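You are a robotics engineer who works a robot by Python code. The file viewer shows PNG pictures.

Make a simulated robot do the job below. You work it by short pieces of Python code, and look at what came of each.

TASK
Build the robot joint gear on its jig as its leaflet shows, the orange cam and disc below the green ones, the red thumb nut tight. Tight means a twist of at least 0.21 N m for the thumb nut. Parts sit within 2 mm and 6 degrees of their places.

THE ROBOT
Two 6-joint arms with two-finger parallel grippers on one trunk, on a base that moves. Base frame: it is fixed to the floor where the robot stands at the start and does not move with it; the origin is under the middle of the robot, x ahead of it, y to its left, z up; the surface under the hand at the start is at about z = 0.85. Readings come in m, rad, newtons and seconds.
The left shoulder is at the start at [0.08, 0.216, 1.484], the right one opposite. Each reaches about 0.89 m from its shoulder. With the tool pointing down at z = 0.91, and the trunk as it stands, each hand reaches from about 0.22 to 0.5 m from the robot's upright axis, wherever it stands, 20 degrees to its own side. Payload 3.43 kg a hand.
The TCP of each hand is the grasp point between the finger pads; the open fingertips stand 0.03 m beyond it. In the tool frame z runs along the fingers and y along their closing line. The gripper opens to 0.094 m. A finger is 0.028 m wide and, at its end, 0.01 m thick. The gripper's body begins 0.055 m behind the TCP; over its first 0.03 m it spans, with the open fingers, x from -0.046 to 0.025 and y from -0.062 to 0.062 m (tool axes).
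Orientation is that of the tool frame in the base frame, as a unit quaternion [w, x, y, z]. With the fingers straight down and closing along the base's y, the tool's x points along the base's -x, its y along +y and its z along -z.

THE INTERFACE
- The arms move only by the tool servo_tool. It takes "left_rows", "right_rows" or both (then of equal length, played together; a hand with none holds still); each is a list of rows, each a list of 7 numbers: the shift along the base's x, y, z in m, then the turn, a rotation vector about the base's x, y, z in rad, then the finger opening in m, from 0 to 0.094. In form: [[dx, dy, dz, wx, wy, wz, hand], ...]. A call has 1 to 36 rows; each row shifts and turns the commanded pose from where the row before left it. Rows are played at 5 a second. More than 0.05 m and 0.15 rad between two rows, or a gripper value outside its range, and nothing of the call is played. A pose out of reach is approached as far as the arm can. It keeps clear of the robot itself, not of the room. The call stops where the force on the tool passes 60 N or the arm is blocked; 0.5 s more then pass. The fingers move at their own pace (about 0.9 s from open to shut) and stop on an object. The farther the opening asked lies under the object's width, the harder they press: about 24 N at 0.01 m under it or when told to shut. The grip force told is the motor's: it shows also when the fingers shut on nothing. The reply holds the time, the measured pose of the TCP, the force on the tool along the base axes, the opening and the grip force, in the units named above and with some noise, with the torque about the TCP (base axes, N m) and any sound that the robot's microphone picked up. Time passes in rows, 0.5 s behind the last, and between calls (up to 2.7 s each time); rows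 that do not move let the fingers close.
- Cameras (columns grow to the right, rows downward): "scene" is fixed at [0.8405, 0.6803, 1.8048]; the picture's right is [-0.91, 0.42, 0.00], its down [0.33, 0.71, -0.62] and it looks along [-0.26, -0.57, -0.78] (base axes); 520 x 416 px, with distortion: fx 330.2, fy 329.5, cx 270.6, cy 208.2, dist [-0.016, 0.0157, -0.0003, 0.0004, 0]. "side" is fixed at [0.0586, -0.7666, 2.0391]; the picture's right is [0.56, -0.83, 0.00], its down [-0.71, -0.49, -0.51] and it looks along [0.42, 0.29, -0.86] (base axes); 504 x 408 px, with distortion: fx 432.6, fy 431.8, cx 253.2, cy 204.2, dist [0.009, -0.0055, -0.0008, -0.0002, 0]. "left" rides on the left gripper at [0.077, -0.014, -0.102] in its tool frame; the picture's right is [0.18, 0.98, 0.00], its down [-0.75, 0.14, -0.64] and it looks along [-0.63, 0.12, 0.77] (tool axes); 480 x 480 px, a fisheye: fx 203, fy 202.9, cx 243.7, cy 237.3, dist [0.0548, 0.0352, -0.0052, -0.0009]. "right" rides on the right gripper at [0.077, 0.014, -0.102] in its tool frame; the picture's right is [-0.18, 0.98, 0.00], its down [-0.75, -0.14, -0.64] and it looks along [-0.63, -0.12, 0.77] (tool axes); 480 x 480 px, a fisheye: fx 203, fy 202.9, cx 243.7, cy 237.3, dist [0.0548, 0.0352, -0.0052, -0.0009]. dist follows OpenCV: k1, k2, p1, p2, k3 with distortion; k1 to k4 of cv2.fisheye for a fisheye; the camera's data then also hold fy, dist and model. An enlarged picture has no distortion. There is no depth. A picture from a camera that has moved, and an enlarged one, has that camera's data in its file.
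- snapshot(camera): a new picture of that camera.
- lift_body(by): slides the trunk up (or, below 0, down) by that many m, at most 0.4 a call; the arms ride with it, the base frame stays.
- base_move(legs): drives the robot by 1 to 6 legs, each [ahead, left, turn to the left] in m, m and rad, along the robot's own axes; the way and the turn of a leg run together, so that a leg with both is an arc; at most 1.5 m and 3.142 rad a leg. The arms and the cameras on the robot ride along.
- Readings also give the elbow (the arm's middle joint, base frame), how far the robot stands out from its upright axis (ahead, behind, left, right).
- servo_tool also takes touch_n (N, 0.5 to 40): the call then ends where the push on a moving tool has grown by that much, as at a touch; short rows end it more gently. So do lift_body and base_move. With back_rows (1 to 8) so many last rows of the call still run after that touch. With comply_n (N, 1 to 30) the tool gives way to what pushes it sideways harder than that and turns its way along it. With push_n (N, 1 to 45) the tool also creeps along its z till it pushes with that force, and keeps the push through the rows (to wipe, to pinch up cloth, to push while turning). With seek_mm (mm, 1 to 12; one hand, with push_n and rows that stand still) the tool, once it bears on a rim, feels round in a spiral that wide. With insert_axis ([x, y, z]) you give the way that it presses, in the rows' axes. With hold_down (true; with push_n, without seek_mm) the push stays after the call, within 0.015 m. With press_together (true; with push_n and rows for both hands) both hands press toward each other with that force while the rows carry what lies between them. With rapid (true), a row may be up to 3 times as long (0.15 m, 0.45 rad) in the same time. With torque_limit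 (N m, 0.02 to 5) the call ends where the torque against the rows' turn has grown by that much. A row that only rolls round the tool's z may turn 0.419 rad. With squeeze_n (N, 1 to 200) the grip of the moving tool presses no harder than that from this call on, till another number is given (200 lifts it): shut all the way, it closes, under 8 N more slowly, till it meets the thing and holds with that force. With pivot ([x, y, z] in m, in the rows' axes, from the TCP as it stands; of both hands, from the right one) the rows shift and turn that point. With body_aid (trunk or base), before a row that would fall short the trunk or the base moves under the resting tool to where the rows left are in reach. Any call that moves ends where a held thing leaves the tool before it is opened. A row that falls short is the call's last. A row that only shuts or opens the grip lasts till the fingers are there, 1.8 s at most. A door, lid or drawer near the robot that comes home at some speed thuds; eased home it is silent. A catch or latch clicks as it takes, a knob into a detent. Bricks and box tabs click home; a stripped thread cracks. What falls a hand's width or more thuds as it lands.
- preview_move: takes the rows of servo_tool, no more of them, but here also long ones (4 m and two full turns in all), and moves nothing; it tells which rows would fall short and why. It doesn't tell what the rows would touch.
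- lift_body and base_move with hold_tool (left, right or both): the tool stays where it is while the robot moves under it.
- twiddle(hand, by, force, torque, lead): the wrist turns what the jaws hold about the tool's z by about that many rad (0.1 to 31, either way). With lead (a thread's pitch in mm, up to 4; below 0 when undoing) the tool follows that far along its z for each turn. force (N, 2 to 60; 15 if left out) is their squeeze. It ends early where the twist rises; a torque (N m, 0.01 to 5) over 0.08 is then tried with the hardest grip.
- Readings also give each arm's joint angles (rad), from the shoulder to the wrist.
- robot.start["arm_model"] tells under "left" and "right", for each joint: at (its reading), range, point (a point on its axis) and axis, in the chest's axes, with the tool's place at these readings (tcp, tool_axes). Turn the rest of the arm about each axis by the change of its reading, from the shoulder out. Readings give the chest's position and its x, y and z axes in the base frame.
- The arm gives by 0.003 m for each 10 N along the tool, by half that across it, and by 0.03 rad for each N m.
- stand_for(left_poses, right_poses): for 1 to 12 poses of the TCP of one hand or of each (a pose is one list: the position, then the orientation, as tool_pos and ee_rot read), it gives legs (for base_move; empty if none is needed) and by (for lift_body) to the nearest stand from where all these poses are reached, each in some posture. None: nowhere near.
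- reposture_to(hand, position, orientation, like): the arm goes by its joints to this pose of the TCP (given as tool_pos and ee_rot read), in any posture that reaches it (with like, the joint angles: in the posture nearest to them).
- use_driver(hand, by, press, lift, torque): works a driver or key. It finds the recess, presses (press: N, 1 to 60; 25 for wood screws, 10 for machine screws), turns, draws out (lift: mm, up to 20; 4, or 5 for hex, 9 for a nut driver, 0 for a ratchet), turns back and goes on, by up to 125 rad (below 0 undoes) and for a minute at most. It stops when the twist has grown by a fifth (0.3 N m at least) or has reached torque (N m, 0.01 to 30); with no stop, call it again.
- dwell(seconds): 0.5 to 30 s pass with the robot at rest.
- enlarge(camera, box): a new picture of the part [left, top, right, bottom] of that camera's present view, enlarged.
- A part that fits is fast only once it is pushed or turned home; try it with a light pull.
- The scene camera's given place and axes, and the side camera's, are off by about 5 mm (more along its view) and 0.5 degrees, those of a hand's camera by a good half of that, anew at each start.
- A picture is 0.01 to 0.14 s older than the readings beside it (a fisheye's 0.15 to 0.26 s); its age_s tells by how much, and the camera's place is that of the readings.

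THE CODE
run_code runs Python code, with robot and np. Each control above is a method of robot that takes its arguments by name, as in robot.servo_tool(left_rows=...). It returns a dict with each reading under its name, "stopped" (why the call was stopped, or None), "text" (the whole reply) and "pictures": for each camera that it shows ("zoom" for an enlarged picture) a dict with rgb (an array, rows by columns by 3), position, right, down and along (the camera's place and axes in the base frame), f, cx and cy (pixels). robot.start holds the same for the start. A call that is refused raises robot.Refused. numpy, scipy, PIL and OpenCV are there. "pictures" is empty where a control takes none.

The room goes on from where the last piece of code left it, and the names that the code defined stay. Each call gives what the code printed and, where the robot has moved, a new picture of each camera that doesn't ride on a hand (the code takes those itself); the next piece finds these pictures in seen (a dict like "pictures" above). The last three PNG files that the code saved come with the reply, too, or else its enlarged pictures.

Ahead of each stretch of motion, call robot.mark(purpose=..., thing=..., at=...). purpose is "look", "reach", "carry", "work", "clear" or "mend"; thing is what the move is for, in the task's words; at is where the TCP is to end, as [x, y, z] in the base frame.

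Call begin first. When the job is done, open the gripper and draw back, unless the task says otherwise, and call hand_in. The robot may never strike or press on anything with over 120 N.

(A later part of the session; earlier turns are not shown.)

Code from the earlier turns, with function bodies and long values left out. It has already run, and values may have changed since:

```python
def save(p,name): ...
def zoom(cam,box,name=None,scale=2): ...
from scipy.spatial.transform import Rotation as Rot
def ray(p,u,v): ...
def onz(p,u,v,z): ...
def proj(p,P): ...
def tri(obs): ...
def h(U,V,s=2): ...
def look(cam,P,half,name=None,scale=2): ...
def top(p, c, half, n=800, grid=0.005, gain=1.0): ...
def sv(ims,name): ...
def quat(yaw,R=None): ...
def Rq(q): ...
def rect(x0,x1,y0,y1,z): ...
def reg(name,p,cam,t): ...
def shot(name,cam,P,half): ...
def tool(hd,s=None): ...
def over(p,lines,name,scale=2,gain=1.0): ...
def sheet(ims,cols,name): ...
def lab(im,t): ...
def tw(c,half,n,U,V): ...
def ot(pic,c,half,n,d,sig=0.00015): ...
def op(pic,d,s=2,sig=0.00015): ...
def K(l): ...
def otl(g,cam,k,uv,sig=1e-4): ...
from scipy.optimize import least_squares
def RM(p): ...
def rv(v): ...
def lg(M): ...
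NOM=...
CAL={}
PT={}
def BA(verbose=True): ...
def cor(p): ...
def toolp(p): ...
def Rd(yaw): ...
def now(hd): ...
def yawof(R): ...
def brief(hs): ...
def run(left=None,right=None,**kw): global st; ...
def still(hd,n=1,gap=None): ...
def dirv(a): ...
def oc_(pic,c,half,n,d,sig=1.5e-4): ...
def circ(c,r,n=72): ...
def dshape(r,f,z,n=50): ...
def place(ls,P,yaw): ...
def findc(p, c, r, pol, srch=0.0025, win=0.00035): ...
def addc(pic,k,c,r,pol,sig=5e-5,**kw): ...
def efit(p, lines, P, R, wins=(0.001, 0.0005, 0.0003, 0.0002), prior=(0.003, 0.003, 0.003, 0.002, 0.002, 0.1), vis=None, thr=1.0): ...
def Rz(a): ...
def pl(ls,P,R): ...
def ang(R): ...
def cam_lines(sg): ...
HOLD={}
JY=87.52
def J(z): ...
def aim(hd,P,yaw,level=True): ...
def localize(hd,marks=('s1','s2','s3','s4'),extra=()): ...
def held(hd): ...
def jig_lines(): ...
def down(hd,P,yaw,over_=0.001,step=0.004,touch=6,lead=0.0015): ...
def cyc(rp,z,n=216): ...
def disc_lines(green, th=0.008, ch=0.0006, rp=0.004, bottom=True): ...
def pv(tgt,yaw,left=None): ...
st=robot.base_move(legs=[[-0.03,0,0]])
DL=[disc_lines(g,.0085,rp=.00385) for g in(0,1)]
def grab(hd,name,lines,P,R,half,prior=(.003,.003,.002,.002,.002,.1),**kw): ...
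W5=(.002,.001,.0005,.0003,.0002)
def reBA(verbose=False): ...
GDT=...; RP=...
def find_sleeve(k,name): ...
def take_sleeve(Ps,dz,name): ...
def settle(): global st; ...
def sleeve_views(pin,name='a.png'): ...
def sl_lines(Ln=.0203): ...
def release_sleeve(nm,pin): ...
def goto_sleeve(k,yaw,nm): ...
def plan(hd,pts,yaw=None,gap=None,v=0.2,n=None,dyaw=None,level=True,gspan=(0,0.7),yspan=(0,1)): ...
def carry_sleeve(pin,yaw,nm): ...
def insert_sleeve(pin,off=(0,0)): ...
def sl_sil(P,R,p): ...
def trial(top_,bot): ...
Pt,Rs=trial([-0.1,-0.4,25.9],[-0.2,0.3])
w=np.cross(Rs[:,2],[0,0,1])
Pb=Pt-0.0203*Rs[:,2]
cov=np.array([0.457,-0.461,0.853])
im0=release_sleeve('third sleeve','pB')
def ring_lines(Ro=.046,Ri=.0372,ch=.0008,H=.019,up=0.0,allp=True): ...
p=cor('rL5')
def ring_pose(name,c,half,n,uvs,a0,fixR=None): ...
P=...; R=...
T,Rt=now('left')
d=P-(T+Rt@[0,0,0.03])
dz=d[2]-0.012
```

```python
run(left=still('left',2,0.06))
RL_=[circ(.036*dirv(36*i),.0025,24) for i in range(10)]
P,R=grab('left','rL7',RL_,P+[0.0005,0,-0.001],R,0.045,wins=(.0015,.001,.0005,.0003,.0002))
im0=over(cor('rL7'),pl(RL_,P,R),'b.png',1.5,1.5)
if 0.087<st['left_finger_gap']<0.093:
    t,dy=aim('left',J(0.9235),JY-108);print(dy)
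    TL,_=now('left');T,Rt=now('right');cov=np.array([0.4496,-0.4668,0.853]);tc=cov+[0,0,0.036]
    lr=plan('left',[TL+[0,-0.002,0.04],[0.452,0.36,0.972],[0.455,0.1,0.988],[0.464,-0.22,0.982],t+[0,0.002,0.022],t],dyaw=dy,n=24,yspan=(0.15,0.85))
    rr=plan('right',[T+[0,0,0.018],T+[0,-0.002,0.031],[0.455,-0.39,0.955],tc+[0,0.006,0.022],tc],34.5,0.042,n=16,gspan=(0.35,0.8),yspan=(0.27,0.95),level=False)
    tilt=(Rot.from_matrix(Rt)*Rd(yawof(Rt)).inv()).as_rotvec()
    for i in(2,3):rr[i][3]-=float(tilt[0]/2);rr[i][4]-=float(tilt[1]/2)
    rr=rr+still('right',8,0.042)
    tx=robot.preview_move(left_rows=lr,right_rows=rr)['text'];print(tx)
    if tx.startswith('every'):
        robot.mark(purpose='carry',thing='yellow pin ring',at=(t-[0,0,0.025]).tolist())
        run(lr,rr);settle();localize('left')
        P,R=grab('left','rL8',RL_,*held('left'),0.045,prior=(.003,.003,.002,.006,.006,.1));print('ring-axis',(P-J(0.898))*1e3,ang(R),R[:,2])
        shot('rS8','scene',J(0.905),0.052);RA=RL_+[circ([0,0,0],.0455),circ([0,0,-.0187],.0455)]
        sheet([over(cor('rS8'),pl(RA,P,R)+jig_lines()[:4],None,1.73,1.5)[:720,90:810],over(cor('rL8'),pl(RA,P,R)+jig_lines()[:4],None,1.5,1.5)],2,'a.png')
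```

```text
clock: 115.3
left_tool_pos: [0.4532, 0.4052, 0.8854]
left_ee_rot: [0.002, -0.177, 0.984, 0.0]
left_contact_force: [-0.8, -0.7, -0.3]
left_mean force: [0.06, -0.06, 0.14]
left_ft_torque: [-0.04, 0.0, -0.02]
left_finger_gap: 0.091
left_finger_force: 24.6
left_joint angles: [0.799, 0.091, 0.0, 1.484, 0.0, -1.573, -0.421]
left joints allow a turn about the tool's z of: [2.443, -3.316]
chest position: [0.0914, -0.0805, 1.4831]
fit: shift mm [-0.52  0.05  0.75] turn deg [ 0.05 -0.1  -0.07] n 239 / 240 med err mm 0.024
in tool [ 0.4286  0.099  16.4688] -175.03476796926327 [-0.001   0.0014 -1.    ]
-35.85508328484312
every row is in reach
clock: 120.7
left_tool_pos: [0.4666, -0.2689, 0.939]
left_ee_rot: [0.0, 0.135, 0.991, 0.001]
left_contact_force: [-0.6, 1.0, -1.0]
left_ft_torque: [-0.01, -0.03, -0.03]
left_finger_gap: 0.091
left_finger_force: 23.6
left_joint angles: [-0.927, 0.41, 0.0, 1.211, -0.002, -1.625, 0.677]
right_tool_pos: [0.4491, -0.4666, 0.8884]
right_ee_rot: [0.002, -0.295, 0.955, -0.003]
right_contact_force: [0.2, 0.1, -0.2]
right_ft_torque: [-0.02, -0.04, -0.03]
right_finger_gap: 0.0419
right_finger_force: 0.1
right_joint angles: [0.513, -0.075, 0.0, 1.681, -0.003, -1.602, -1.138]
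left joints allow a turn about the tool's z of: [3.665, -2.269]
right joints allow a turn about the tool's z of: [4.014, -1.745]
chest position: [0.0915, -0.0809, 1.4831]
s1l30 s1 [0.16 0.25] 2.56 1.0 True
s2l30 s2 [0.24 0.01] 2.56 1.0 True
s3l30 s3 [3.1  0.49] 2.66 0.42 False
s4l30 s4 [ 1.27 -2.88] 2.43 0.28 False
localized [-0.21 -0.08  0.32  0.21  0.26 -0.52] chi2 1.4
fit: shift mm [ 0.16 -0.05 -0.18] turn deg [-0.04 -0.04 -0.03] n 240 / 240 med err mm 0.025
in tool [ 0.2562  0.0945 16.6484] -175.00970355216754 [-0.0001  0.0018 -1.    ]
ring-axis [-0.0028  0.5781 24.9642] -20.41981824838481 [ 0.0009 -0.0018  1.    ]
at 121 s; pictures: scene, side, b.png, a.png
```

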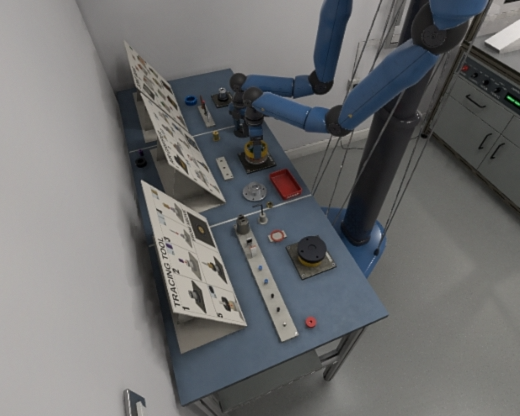

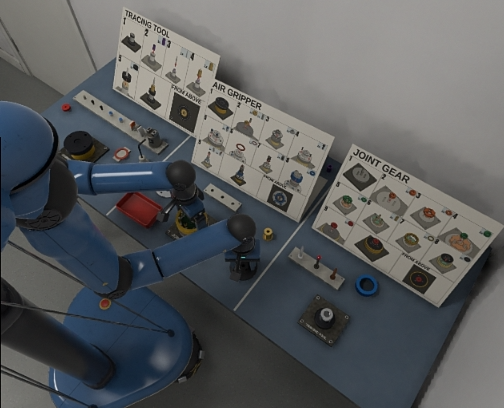

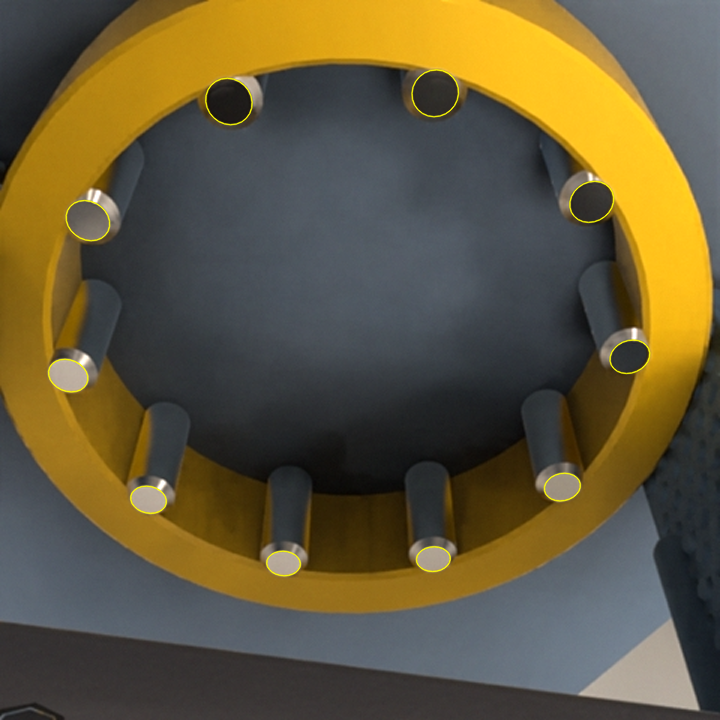

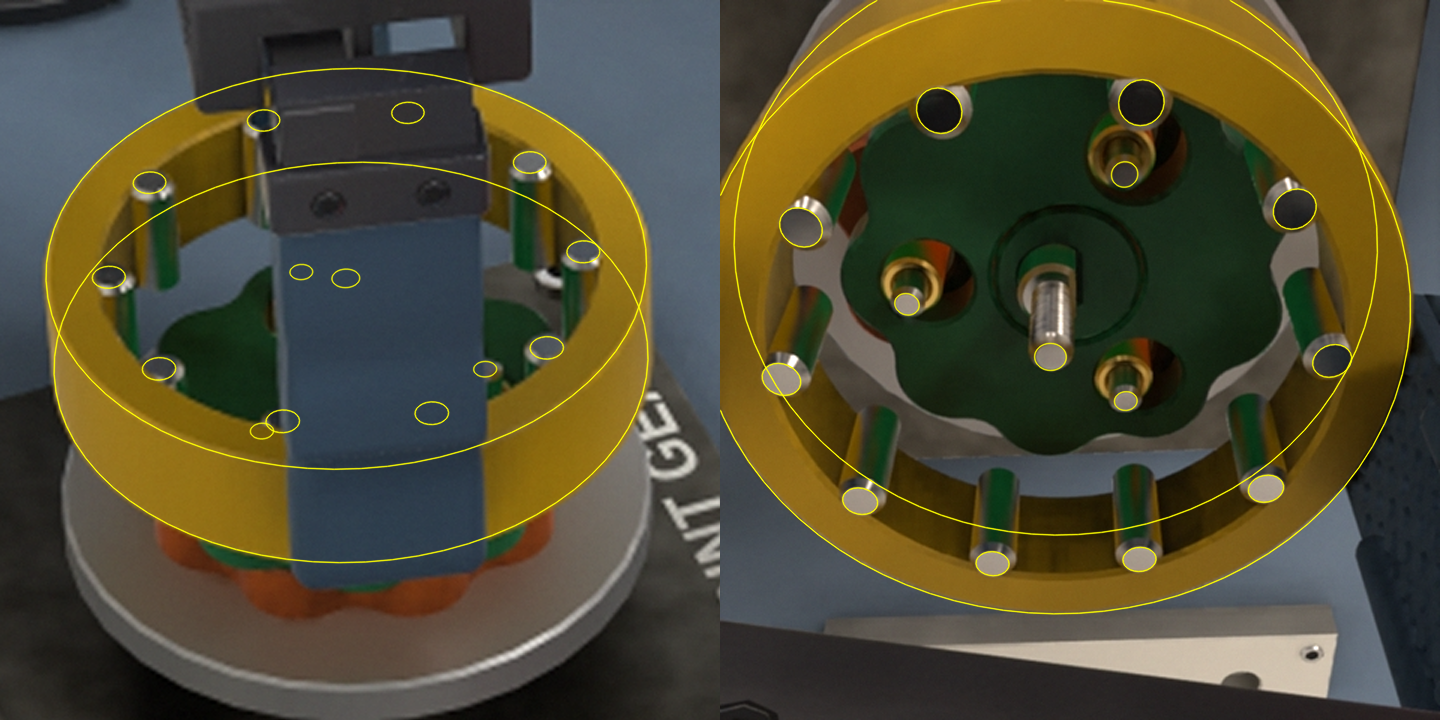

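```python
Pd,Rdd=efit(cor('rL8'),DL[1][:-2],GDT+[0,0,0.001],Rz(JY-60),prior=(.001,.001,.0005,.002,.002,.1));print((Pd-GDT)*1e3,ang(Rdd))
down('left',J(0.8983),JY-108,over_=0.002,touch=7)
settle();localize('left',('s1','s2'))
P,R=grab('left','rL9',RL_,*held('left'),0.048,prior=(.003,.003,.002,.006,.006,.1));print('ring-axis',(P-J(0.898))*1e3,ang(R),R[:,2])
shot('rS9','scene',J(0.89),0.052)
sheet([over(cor('rS9'),[],None,1.73,1.5)[:720,90:810],over(cor('rL9'),[],None,1.5,1.7)],2,'a.png')
def cover_lines():return [circ([0,0,0],.0404,120),circ([0,0,-.0006],.041,120),circ([0,0,0.009],.0134),circ([0,0,0.009],.0058,40),circ([0,0,0],.014)]+[circ(.021*dirv(a),.0033,30) for a in(0,120,240)]+[circ(.021*dirv(a)-[0,0,.0006],.0027,30) for a in(0,120,240)]+[circ([0,0,-.0034],.041,120)]
shot('cv1','right',cov,0.045)
Pc,Rc=efit(cor('cv1'),cover_lines()[:-1],cov,Rz(64.6),wins=(.003,)+W5,prior=(.003,.003,.001,.002,.002,.1));print(Pc,ang(Rc),now('right')[0])
over(cor('cv1'),pl(cover_lines(),Pc,Rc),'b.png',2,3);
```

```text
fit: shift mm [ 0.13  0.28 -0.46] turn deg [-0.01  0.12  0.66] n 682 / 816 med err mm 0.122
[0.1296 0.2818 0.5396] 28.175823355777727
correct [  0.    -0.58 -24.66] -0.06
clock: 123.1
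left_tool_pos: [0.467, -0.2715, 0.9138]
left_ee_rot: [0.0, 0.135, 0.991, 0.0]
left_contact_force: [-0.2, -0.5, 0.6]
left_ft_torque: [-0.05, -0.03, 0.02]
left_finger_gap: 0.091
left_finger_force: 24.0
left_joint angles: [-0.927, 0.421, 0.0, 1.117, -0.002, -1.539, 0.679]
left joints allow a turn about the tool's z of: [3.665, -2.269]
chest position: [0.0915, -0.0808, 1.4832]
s1l31 s1 [ 0.24 -0.28] 2.57 1.0 True
s2l31 s2 [ 0.38 -0.61] 2.56 1.0 True
localized [-0.34  0.49  0.38 -0.06  0.39 -0.84] chi2 4.4
fit: shift mm [-0.01  0.01  0.03] turn deg [-0.06 -0.15 -0.02] n 240 / 240 med err mm 0.028
in tool [ 0.2713  0.0988 16.6138] -174.98834034472995 [ 0.0026  0.0022 -1.    ]
ring-axis [-0.1463 -0.3494 -0.077 ] -20.451043931837226 [-0.0016  0.0017  1.    ]
fit: shift mm [-1.35 -0.61  1.58] turn deg [ 0.01 -0.01 -0.32] n 449 / 604 med err mm 0.123
[ 0.4483 -0.4674  0.8546] 64.28106108760437 [ 0.4493 -0.4663  0.8884]
at 124 s; pictures: scene, side, a.png, b.png
```

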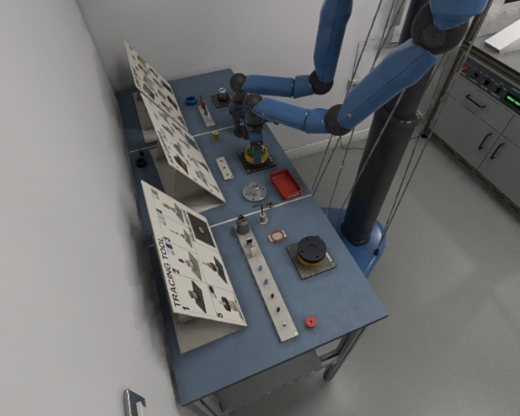

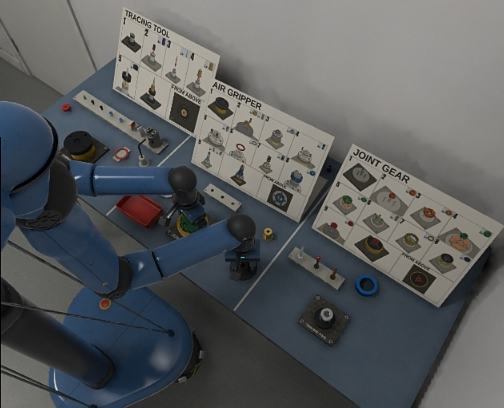

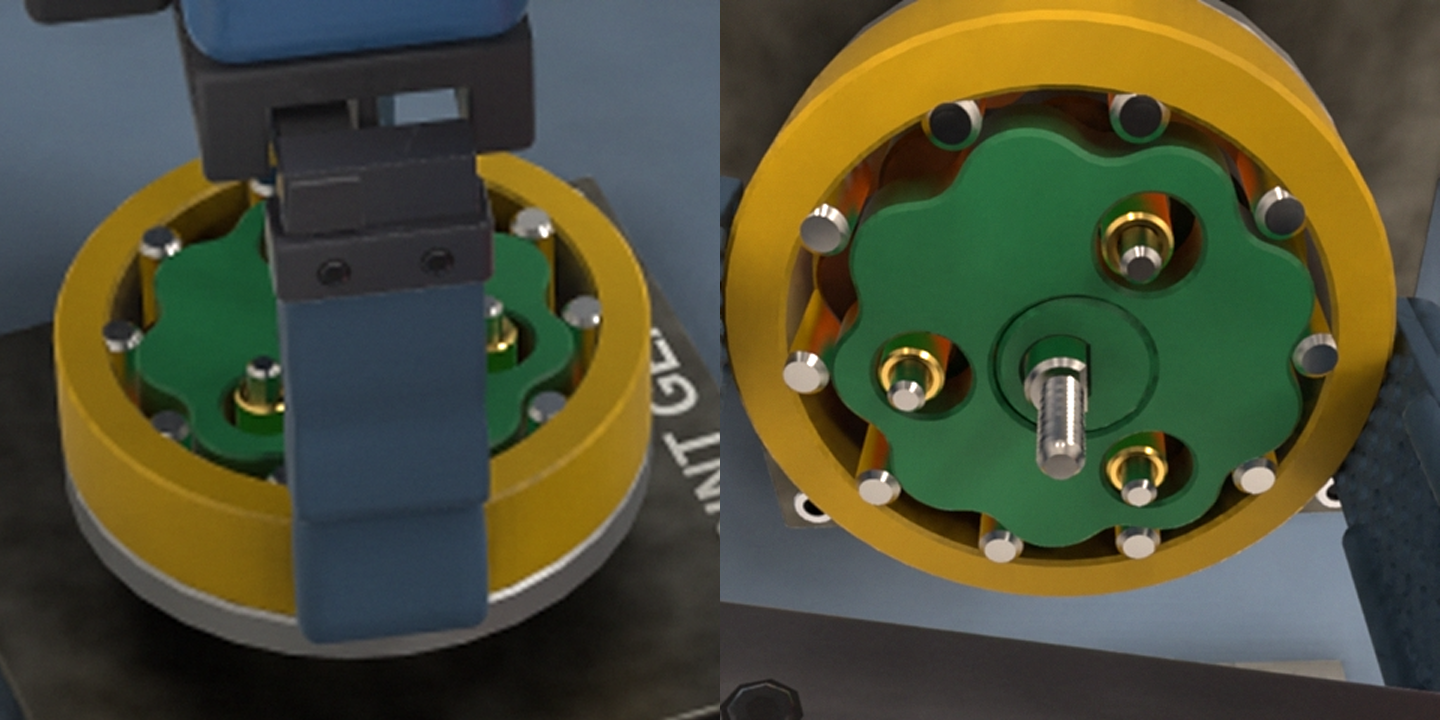

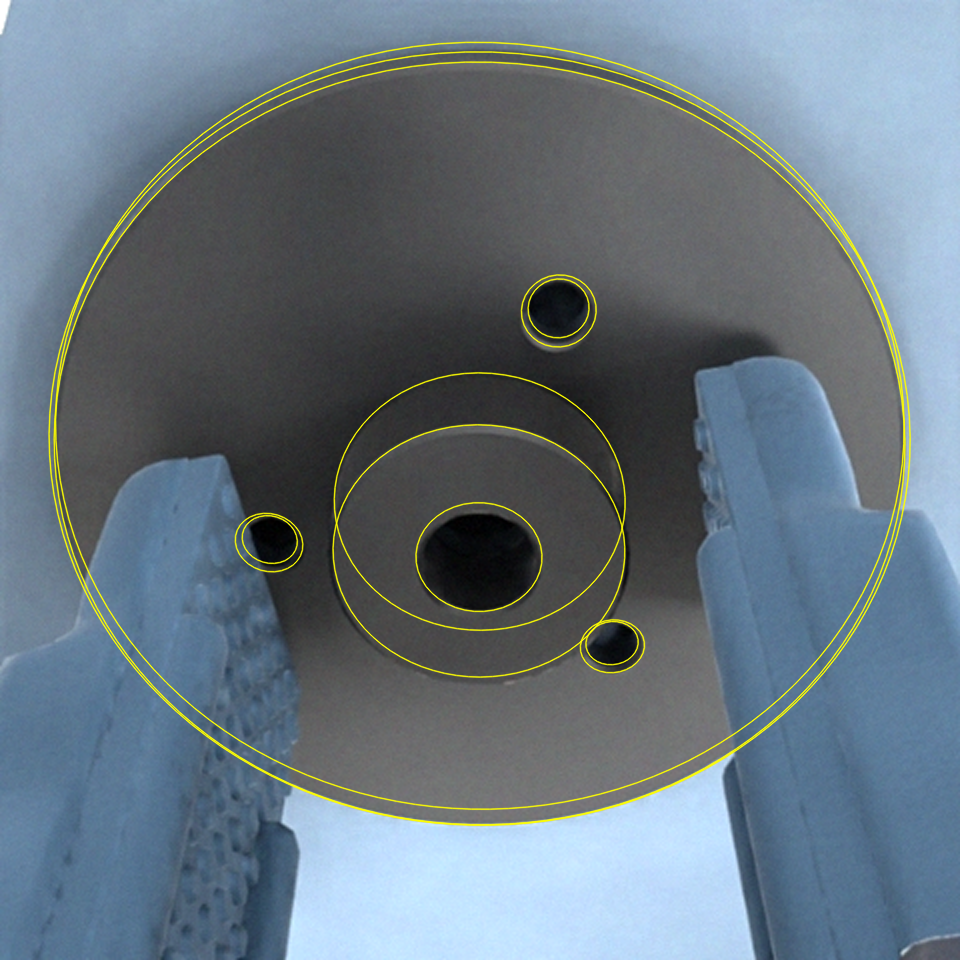

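```python
ims=[];HC=[]
for i,a in enumerate((0,120,240)):
    c=Pc+Rc@(.021*dirv(a));shot('ch%d'%i,'right',c,0.008);HC.append(c)
    ims.append(top(cor('ch%d'%i),c,0.005,400,0.0025,3.5))
shot('ch3','right',Pc+[0,0,.009],0.018)
sheet(ims,3,'a.png')
sv([top(cor('cv1'),Pc,0.045,720,0.01,3.5),top(cor('ch3'),Pc+[0,0,.01],0.018,720,0.005,3.5)],'b.png')
```

```text
at 124 s; pictures: a.png, b.png
```

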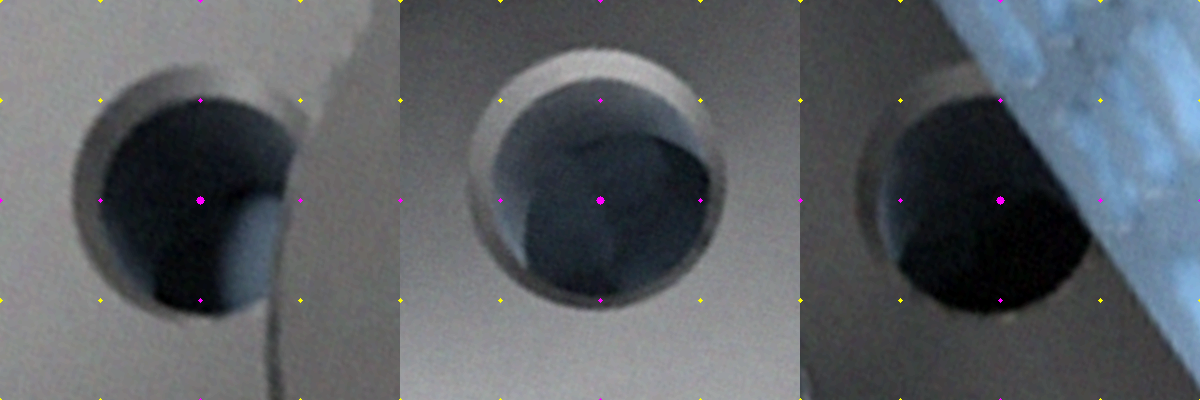

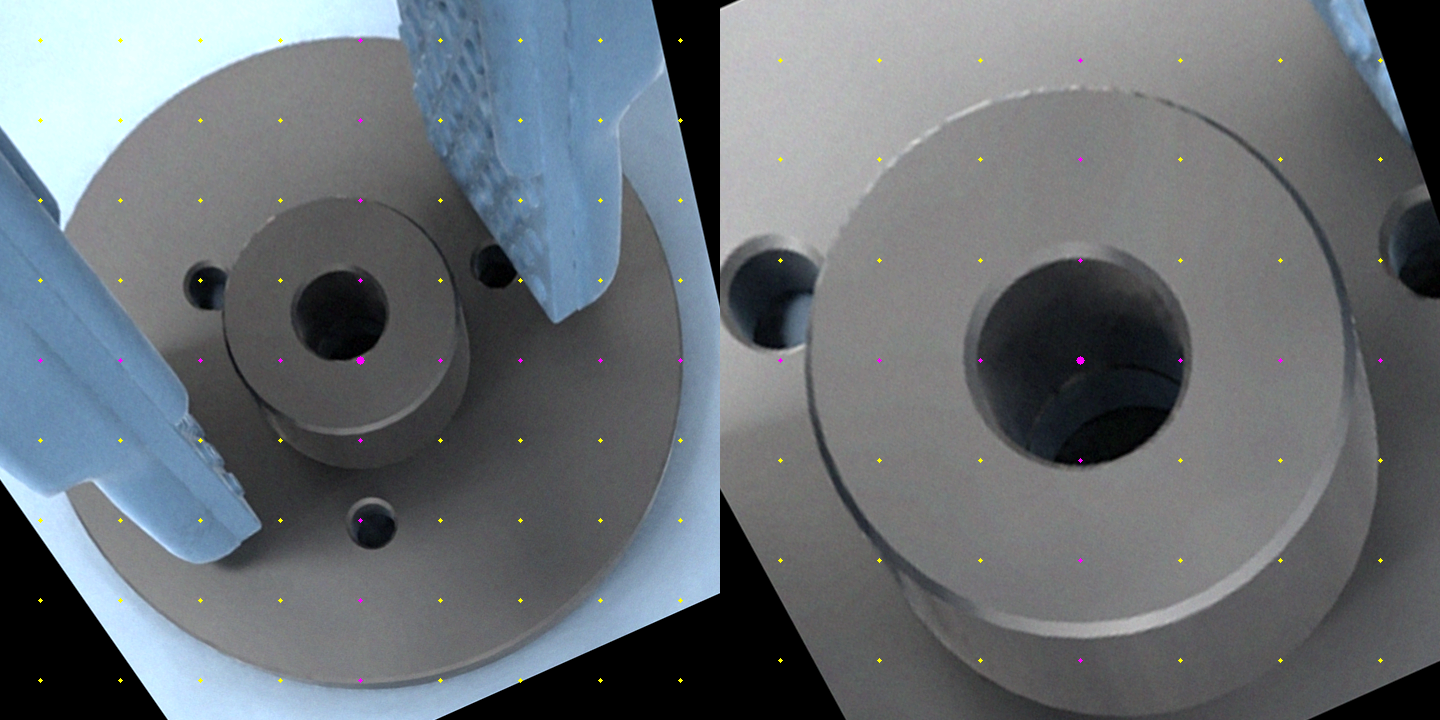

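```python
p=cor('ch0');Wp=[tw(c,.005,400,*u) for c,u in zip(HC,[(201,193),(597,179),(985,190)])]
def f(x):
    o=p['position'];r=[]
    for i,w in enumerate(Wp):
        Q=x[:3]+.021*dirv(x[3]+120*i);r.append(((o+(Q-o)*(w[2]-o[2])/(Q[2]-o[2]))-w)[:2]*1e3)
    return np.concatenate(r)
s=least_squares(f,np.r_[Pc,64.3],x_scale=[1e-3]*3+[.1]);print(s.x,s.fun)
k=(p['position'][2]-s.x[2])/(p['position'][2]-Pc[2])
hub=tw(Pc+[0,0,.01],.018,720,1078,354);o=p['position'];lam=np.dot(s.x[:2]-o[:2],hub[:2]-o[:2])/np.sum((hub[:2]-o[:2])**2);hh=(o+lam*(hub-o))[2]-s.x[2];print(k,lam,hh,o+lam*(hub-o))
CL=[circ([0,0,0],.0400*k,120),circ([0,0,hh],.0133*lam),circ([0,0,hh],.0057*lam,40)]+[circ(.021*dirv(a),.00323*k,30) for a in(0,120,240)]+[circ(.021*dirv(a)-[0,0,.0005],.00272,30) for a in(0,120,240)]
Pc,Rc=s.x[:3],Rz(s.x[3])
robot.mark(purpose='reach',thing='black cover',at=[float(Pc[0]),float(Pc[1]),float(Pc[2]+0.033)])
run(still('left',4,0.094),plan('right',[Pc+[0,0,0.0328]],gap=0.036,n=2,level=False)+still('right',2,0.0))
Pc,Rc=grab('right','cv2',CL,Pc,Rc,0.043,wins=W5,prior=(.003,.003,.001,.002,.002,.1),thr=0.6)
over(cor('cv2'),pl(CL,Pc,Rc),'a.png',2,3);
```

```text
[ 0.4493 -0.467   0.8532 64.4766] [-0.0168  0.0037  0.0116  0.0127  0.0052 -0.0164]
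1.0102872786948294 1.010928508065924 0.010024192972317714 [ 0.4493 -0.467   0.8632]
clock: 124.6
left_tool_pos: [0.4671, -0.2707, 0.9136]
left_ee_rot: [0.0, 0.135, 0.991, 0.0]
left_contact_force: [0.5, -0.6, -0.4]
left_mean force: [0.47, -0.38, -0.41]
left_ft_torque: [0.01, -0.01, 0.05]
left_finger_gap: 0.0942
left_finger_force: 0.2
left_joint angles: [-0.927, 0.421, 0.0, 1.114, -0.002, -1.536, 0.679]
right_tool_pos: [0.4495, -0.4663, 0.8866]
right_ee_rot: [0.002, -0.295, 0.955, -0.003]
right_contact_force: [0.7, 0.3, -0.1]
right_mean force: [0.2, 0.07, -0.29]
right_ft_torque: [-0.01, -0.01, 0.03]
right_finger_gap: 0.0268
right_finger_force: 23.9
right_joint angles: [0.515, -0.073, 0.0, 1.676, -0.003, -1.597, -1.138]
left joints allow a turn about the tool's z of: [3.665, -2.269]
right joints allow a turn about the tool's z of: [4.014, -1.745]
chest position: [0.0914, -0.0808, 1.4831]
fit: shift mm [-1.35 -0.66  1.48] turn deg [-0.08  0.13 -0.27] n 350 / 412 med err mm 0.119
in tool [ 1.4856 -0.0289 31.9766] 150.13306436625624 [-0.0028 -0.0058 -1.    ]
at 125 s; pictures: scene, side, a.png
```

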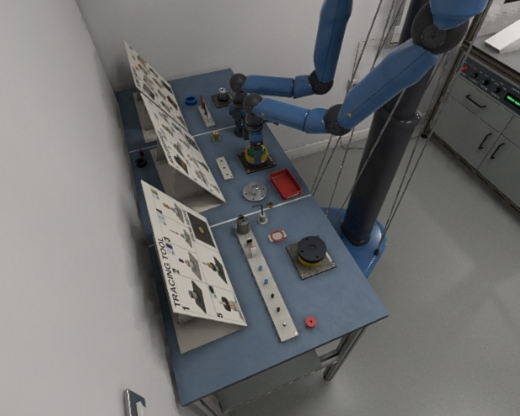

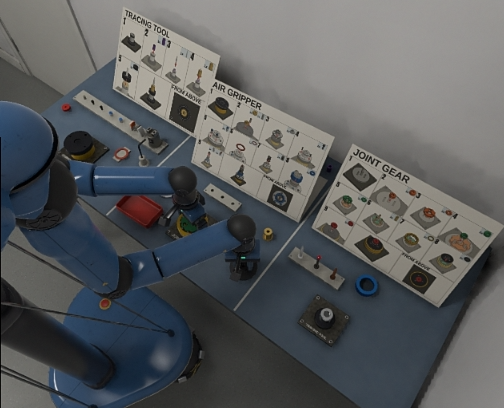

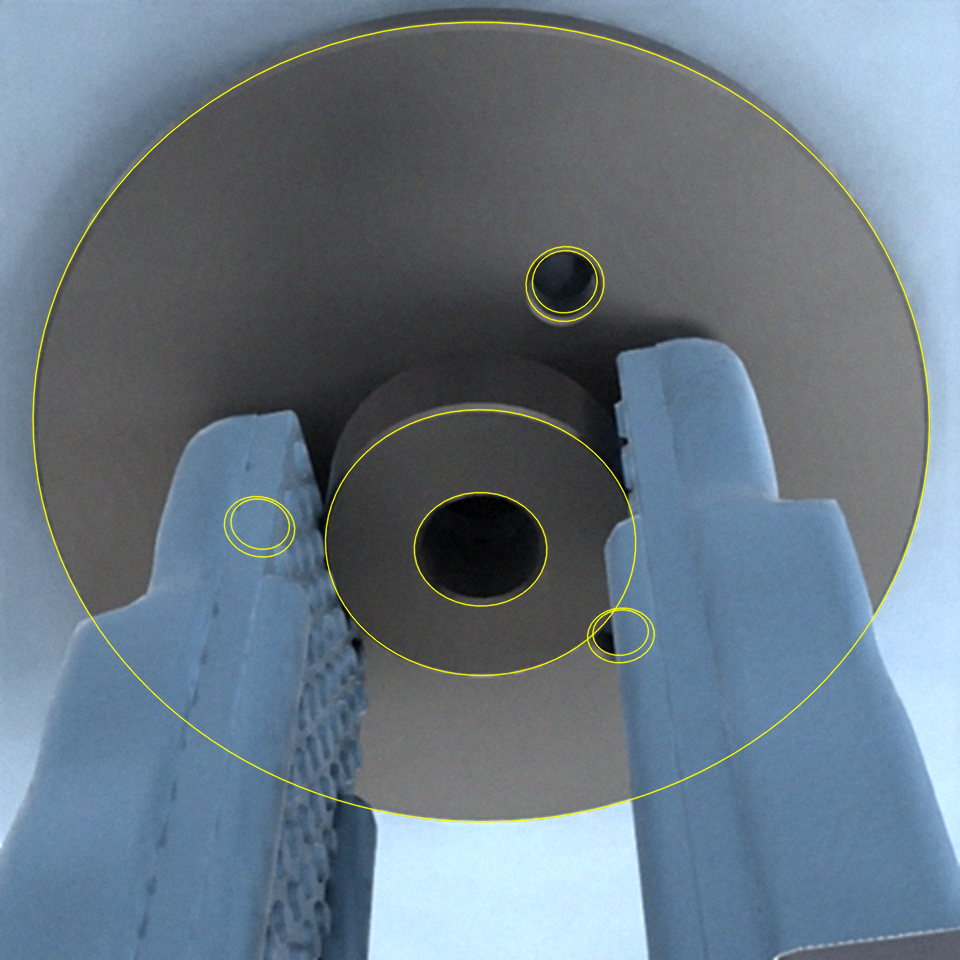

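```python
T,Rt=now('right');c=NOM['right'][0]+CAL['right'][:3]
hp=np.array([0.0003,-0.0001,0.0331]);P0=T+Rt@hp;R0c=Rz(64.45)
CL2=[CL[1],CL[2],CL[4],CL[7],circ([0,0,hh-.0005],.0052,40),circ([0,0,hh-.0005],.01395)]
shot('cv3','right',P0+0.005*dirv(190)+[0,0,.004],0.022)
P1,R1=efit(cor('cv3'),CL2,P0,R0c,wins=(.0005,.0003,.0002,.0002),prior=(.002,.002,.0003,.001,.001,.02),thr=0.5)
HOLD['right']=(Rt.T@(P1-T),Rt.T@R1);print(HOLD['right'][0]*1e3,ang(R1))
over(cor('cv3'),pl(CL2,P1,R1),'a.png',2,3.5);over(cor('cv2'),pl(CL,P1,R1),'b.png',1.5,3);
```

```text
fit: shift mm [-0.2  -0.22 -0.13] turn deg [ 0.   -0.01 -0.15] n 267 / 284 med err mm 0.037
[ 0.5906 -0.1615 33.2302] 64.29591487970055
at 125 s; pictures: a.png, b.png
```

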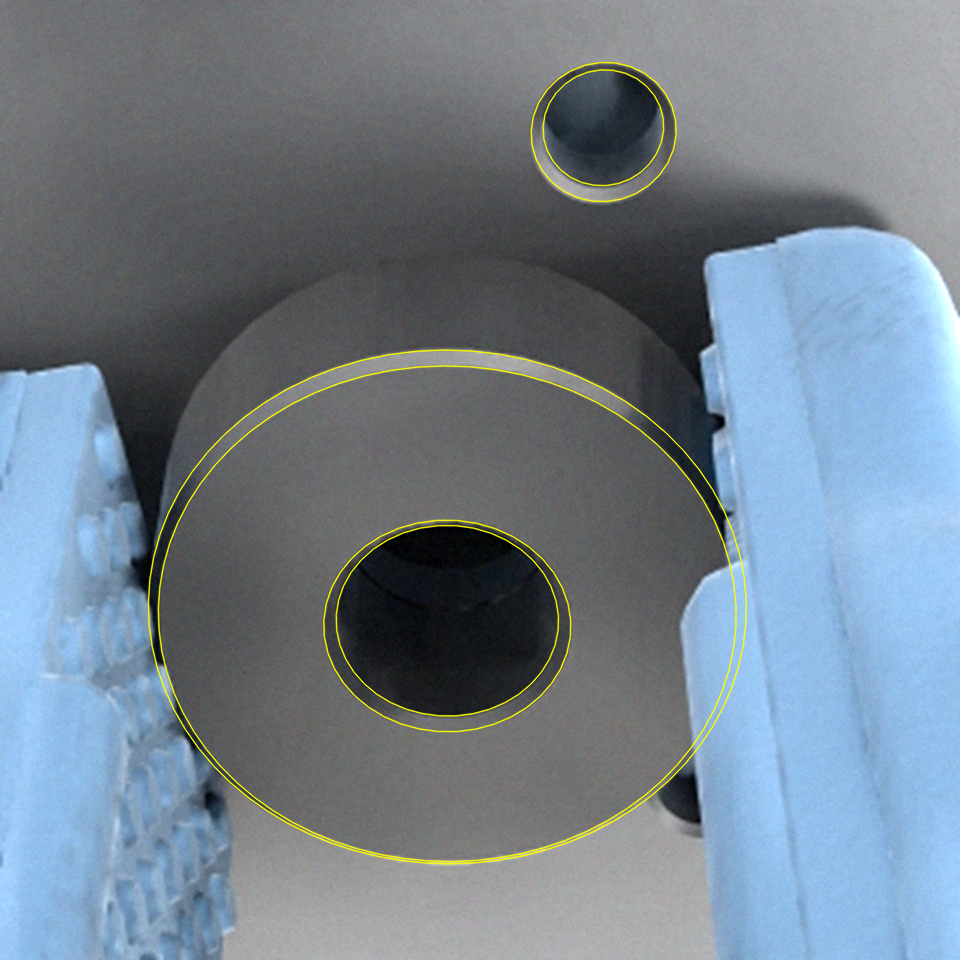

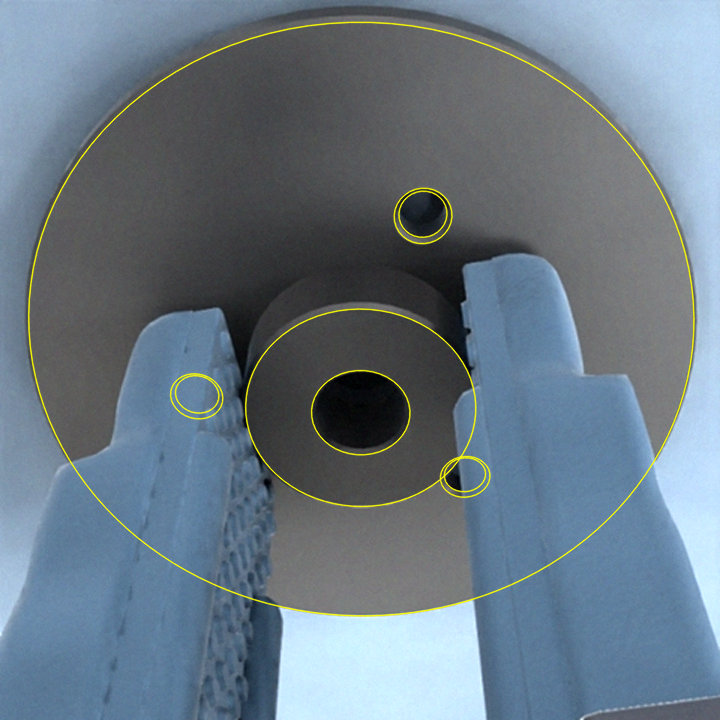

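```python
TL,_=now('left');T,_=now('right')
tn=PT['nut']+[0,0,0.026]
t,dy=aim('right',J(0.9125),JY-60);print(dy)
lr=plan('left',[TL+[0,0,0.025],TL+[0,0.001,0.045],[0.476,-0.2,0.982],[0.52,0.05,0.987],[0.58,0.36,0.955],tn+[0,-0.003,0.022],tn],20,0.046,n=25,gspan=(0.3,0.7),yspan=(0.3,0.9))
rr=still('right',9)+plan('right',[T+[0,0.002,0.035],[0.453,-0.425,0.958],[0.463,-0.3,0.974],t+[0,0,0.02],t],dyaw=dy,n=16,yspan=(0.15,0.8))
tx=robot.preview_move(left_rows=lr,right_rows=rr)['text'];print(tx)
if tx.startswith('every'):
    robot.mark(purpose='carry',thing='black cover',at=(t-[0,0,0.009]).tolist())
    run(lr,rr);settle();localize('right')
    P,R=held('right');shot('cv4','right',P+0.005*dirv(153)+[0,0,.004],0.022)
    P,R=efit(cor('cv4'),CL2,P,R,wins=(.0004,.0003,.0002),prior=(.002,.002,.0001,.001,.001,.02),thr=0.5);T,Rt=now('right');HOLD['right']=(Rt.T@(P-T),Rt.T@R)
    print('cover-axis',(P-J(0.9035))*1e3,ang(R),R[:,2])
    shot('cvS8','scene',J(0.905),0.048);shot('cvD8','side',J(0.905),0.048)
    sheet([over(cor('cvS8'),pl(CL,P,R),None,1.73,2)[:720,90:810],over(cor('cvD8'),pl(CL,P,R),None,1.77,2)[:720,90:810]],2,'a.png')
```

```text
-36.77551282400725
every row is in reach
clock: 130.2
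left_tool_pos: [0.5937, 0.4205, 0.8903]
left_ee_rot: [-0.001, -0.173, 0.985, 0.0]
left_contact_force: [-0.3, -0.7, 0.9]
left_ft_torque: [-0.03, -0.01, -0.02]
left_finger_gap: 0.0453
left_finger_force: 0.1
left_joint angles: [0.625, 0.473, 0.0, 0.953, -0.002, -1.426, -0.251]
right_tool_pos: [0.4669, -0.2701, 0.9449]
right_ee_rot: [-0.001, 0.021, 1.0, -0.002]
right_contact_force: [-1.0, -0.1, -1.0]
right_ft_torque: [0.0, 0.02, -0.01]
right_finger_gap: 0.0268
right_finger_force: 24.3
right_joint angles: [-0.117, -0.148, 0.0, 1.93, -0.005, -1.782, 0.134]
left joints allow a turn about the tool's z of: [2.618, -3.142]
right joints allow a turn about the tool's z of: [2.793, -3.142]
chest position: [0.0915, -0.0805, 1.4831]
s1r32 s1 [ 0.26 -0.18] 2.57 1.0 True
s2r32 s2 [0.18 0.04] 2.57 1.0 True
s3r32 s3 [-0.28 -1.6 ] 2.57 0.22 False
s4r32 s4 [0.41 0.12] 2.55 0.99 True
localized [-0.18 -0.01 -0.35 -0.02  0.12  0.67] chi2 1.4
fit: shift mm [0.07 0.01 0.02] turn deg [-0.   -0.01  0.05] n 267 / 284 med err mm 0.038
cover-axis [ 0.1369 -0.3153  7.8162] 27.58889811607189 [ 0.0016 -0.002   1.    ]
at 131 s; pictures: scene, side, a.png
```

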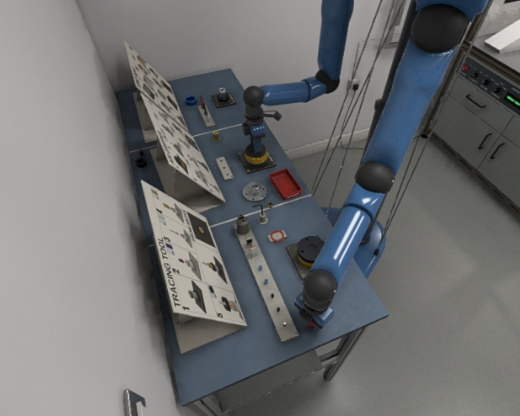

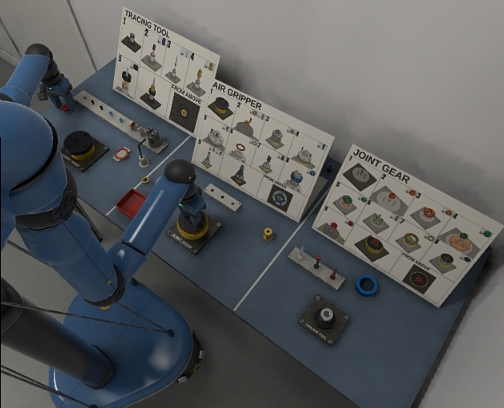

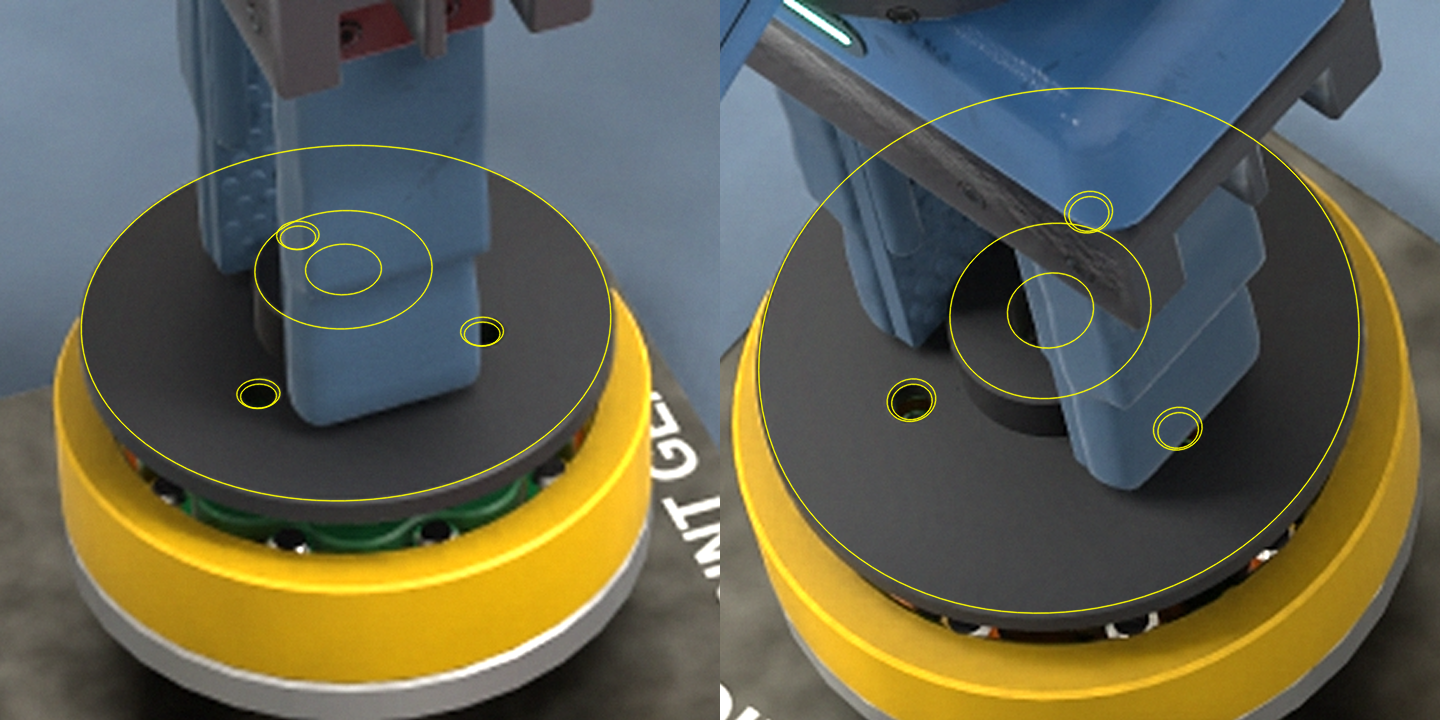

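```python
down('right',J(0.9035)+[0,-0.00008,0],JY-60,over_=0.003,step=0.002,touch=7,lead=0.0005)
settle();localize('right',('s1','s2','s4'));P,R=held('right');print('cover-axis',(P-J(0.9035))*1e3,ang(R),R[:,2])
shot('cvS8','scene',J(0.9),0.048);shot('cv5','right',J(0.905),0.03)
sheet([over(cor('cvS8'),[],None,1.73,2)[:720,90:810],over(cor('cv5'),[],None,1.5,2.5)],2,'a.png')
shot('n1','left',PT['nut']-[0,0,.004],0.022);NC1=PT['nut'].copy()
sv([top(cor('n1'),NC1,0.018,720,0.005,1.6),over(cor('n1'),[],None,1.5,1.6)],'b.png');print(now('left'))
```

```text
correct [-0.14  0.23 -7.82] -0.07
clock: 132.3
right_tool_pos: [0.4664, -0.2696, 0.9387]
right_ee_rot: [-0.001, 0.021, 1.0, -0.002]
right_contact_force: [-0.3, -0.7, 6.0]
right_ft_torque: [-0.05, 0.06, -0.02]
right_finger_gap: 0.0268
right_finger_force: 23.7
right_joint angles: [-0.119, -0.148, 0.0, 1.906, -0.005, -1.759, 0.136]
right joints allow a turn about the tool's z of: [2.793, -3.142]
chest position: [0.0904, -0.0793, 1.4832]
s1r33 s1 [-0.46 -0.95] 2.58 1.0 True
s2r33 s2 [-0.5  -0.29] 2.58 1.0 True
s4r33 s4 [ 0.14 -0.25] 2.57 0.98 True
localized [ 0.55  0.45 -0.99 -0.29 -0.29  0.59] chi2 10.3
cover-axis [0.1177 0.4658 0.3855] 27.565312452771362 [ 0.0012 -0.0008  1.    ]
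(array([0.5922, 0.421 , 0.8901]), array([[-0.9396, -0.3423, -0.0024],
       [-0.3423,  0.9396, -0.0001],
       [ 0.0023,  0.0007, -1.    ]]))
at 133 s; pictures: scene, side, a.png, b.png
```

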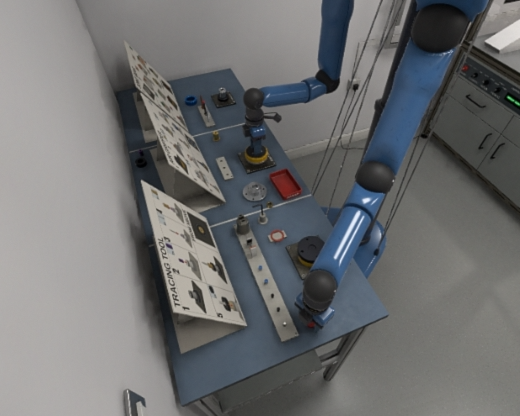

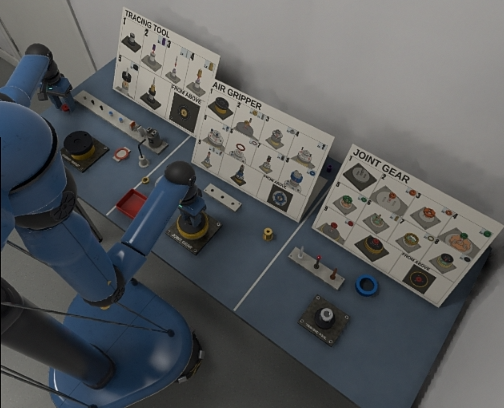

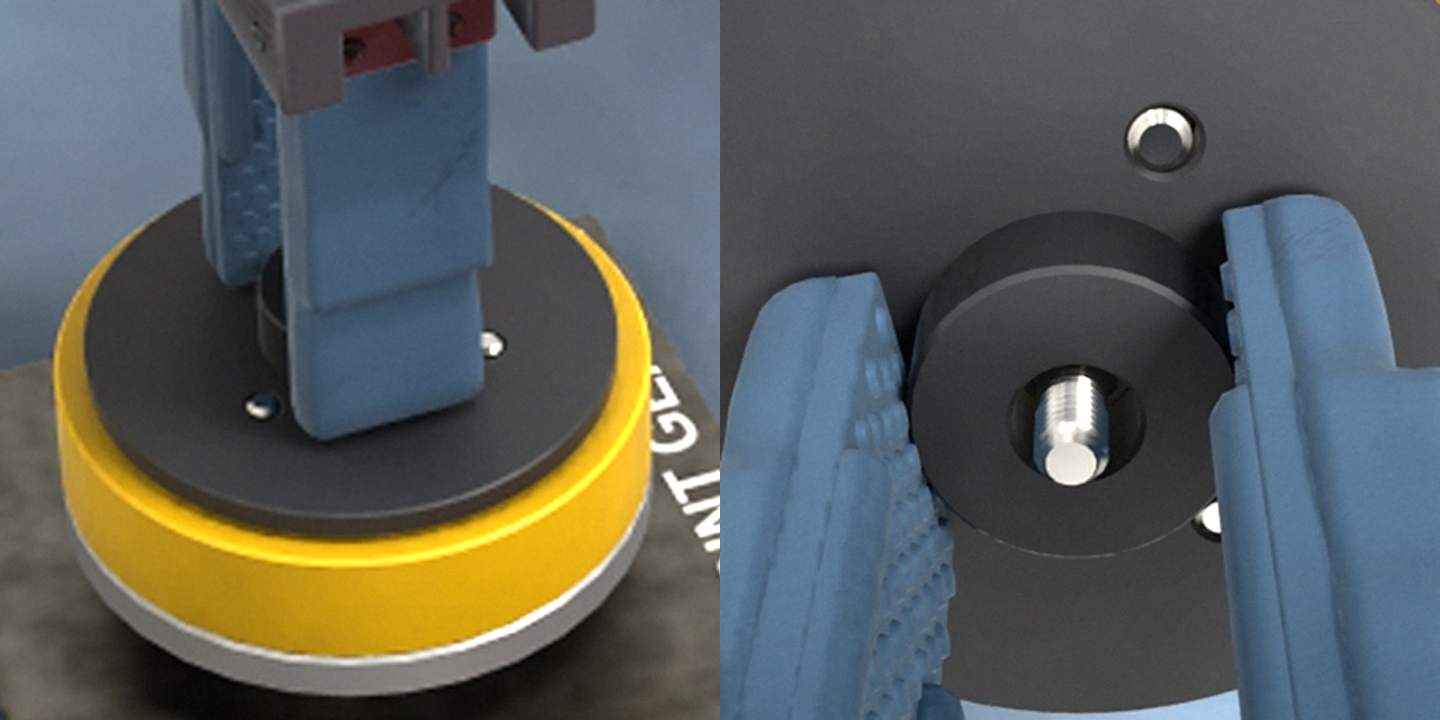

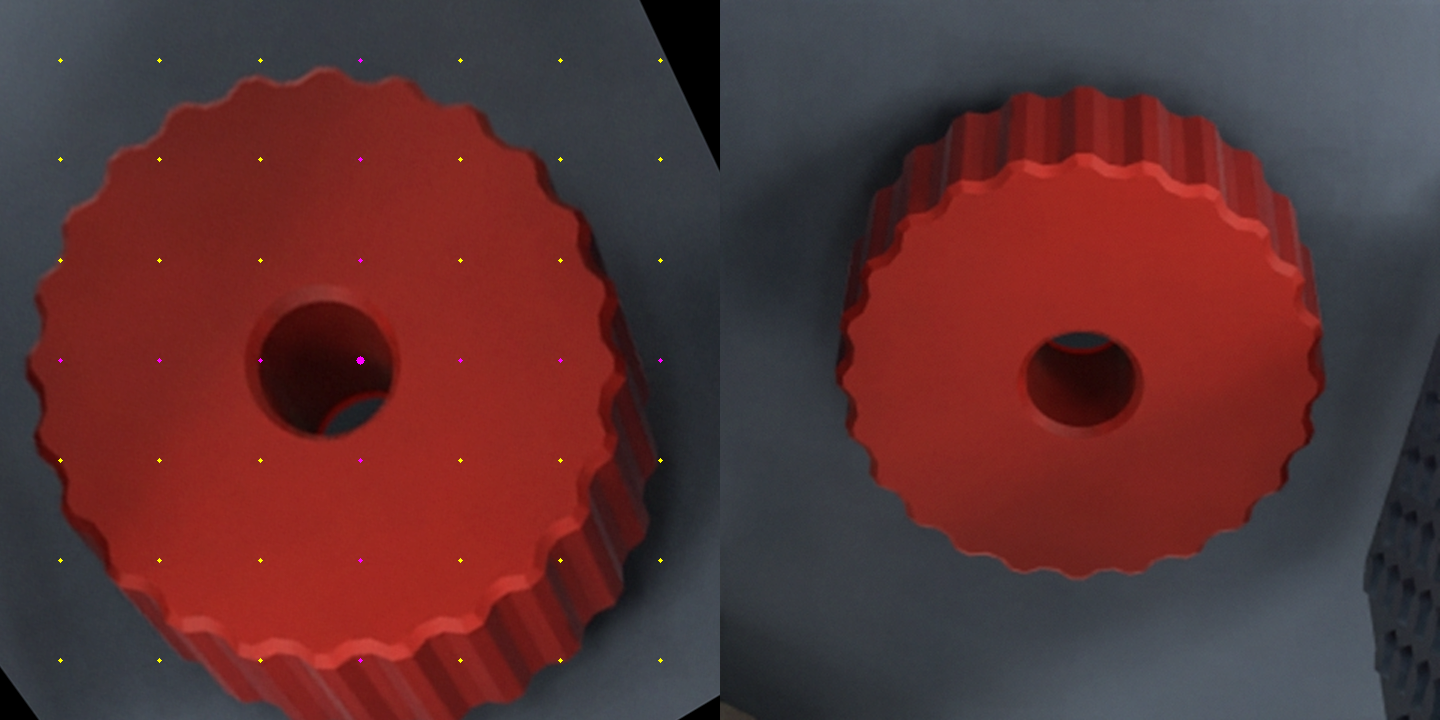

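```python
Pn=tw(NC1,.018,720,323,362);print(Pn)
robot.mark(purpose='reach',thing='red thumb nut',at=(Pn+[0,0,0.0215]).tolist())
run(plan('left',[Pn+[0,0,0.0215]],22.1,0.038,n=3,level=False)+still('left',2,0.0),[[0,0,0.0015,0,0,0,0.0]]+still('right',4,0.042))
NL=[circ([0,0,0],.00385,40),circ([0,0,-.0005],.00335,40)]
tt=np.linspace(0,2*np.pi,241);rr_=0.0146+0.0004*np.cos(24*tt)
NL+=[np.stack([rr_*np.cos(tt),rr_*np.sin(tt),0*tt-.0005],1),np.stack([(rr_-.0005)*np.cos(tt),(rr_-.0005)*np.sin(tt),0*tt],1)]
P,R=grab('left','n2',NL,Pn,Rz(-0.4),0.02,wins=W5,prior=(.003,.003,.0003,.002,.002,.05))
im0=over(cor('n2'),pl(NL,P,R),'b.png',1.5,1.6)
```

```text
[0.5928 0.4226 0.8639]
clock: 134.3
left_tool_pos: [0.594, 0.4221, 0.8852]
left_ee_rot: [-0.002, -0.191, 0.982, 0.001]
left_contact_force: [-0.8, -0.4, 1.1]
left_mean force: [-0.77, -0.25, 0.9]
left_ft_torque: [-0.01, 0.0, 0.0]
left_finger_gap: 0.0288
left_finger_force: 23.5
left_joint angles: [0.628, 0.483, 0.0, 0.92, -0.002, -1.405, -0.222]
right_tool_pos: [0.4665, -0.2695, 0.9385]
right_ee_rot: [-0.001, 0.021, 1.0, -0.002]
right_contact_force: [-0.7, -0.3, 0.0]
right_mean force: [0.3, 0.06, -0.14]
right_ft_torque: [0.0, 0.0, -0.01]
right_finger_gap: 0.0419
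right_finger_force: 0.0
right_joint angles: [-0.119, -0.15, 0.0, 1.908, -0.005, -1.759, 0.136]
left joints allow a turn about the tool's z of: [2.793, -3.142]
right joints allow a turn about the tool's z of: [2.793, -3.142]
chest position: [0.0922, -0.0804, 1.4829]
fit: shift mm [-0.81 -0.06  0.69] turn deg [ 0.02 -0.1   0.65] n 511 / 560 med err mm 0.037
in tool [ 0.4539  0.0252 20.0047] -158.24372861973904 [ 0.0053  0.002  -1.    ]
at 134 s; pictures: scene, side, b.png
```

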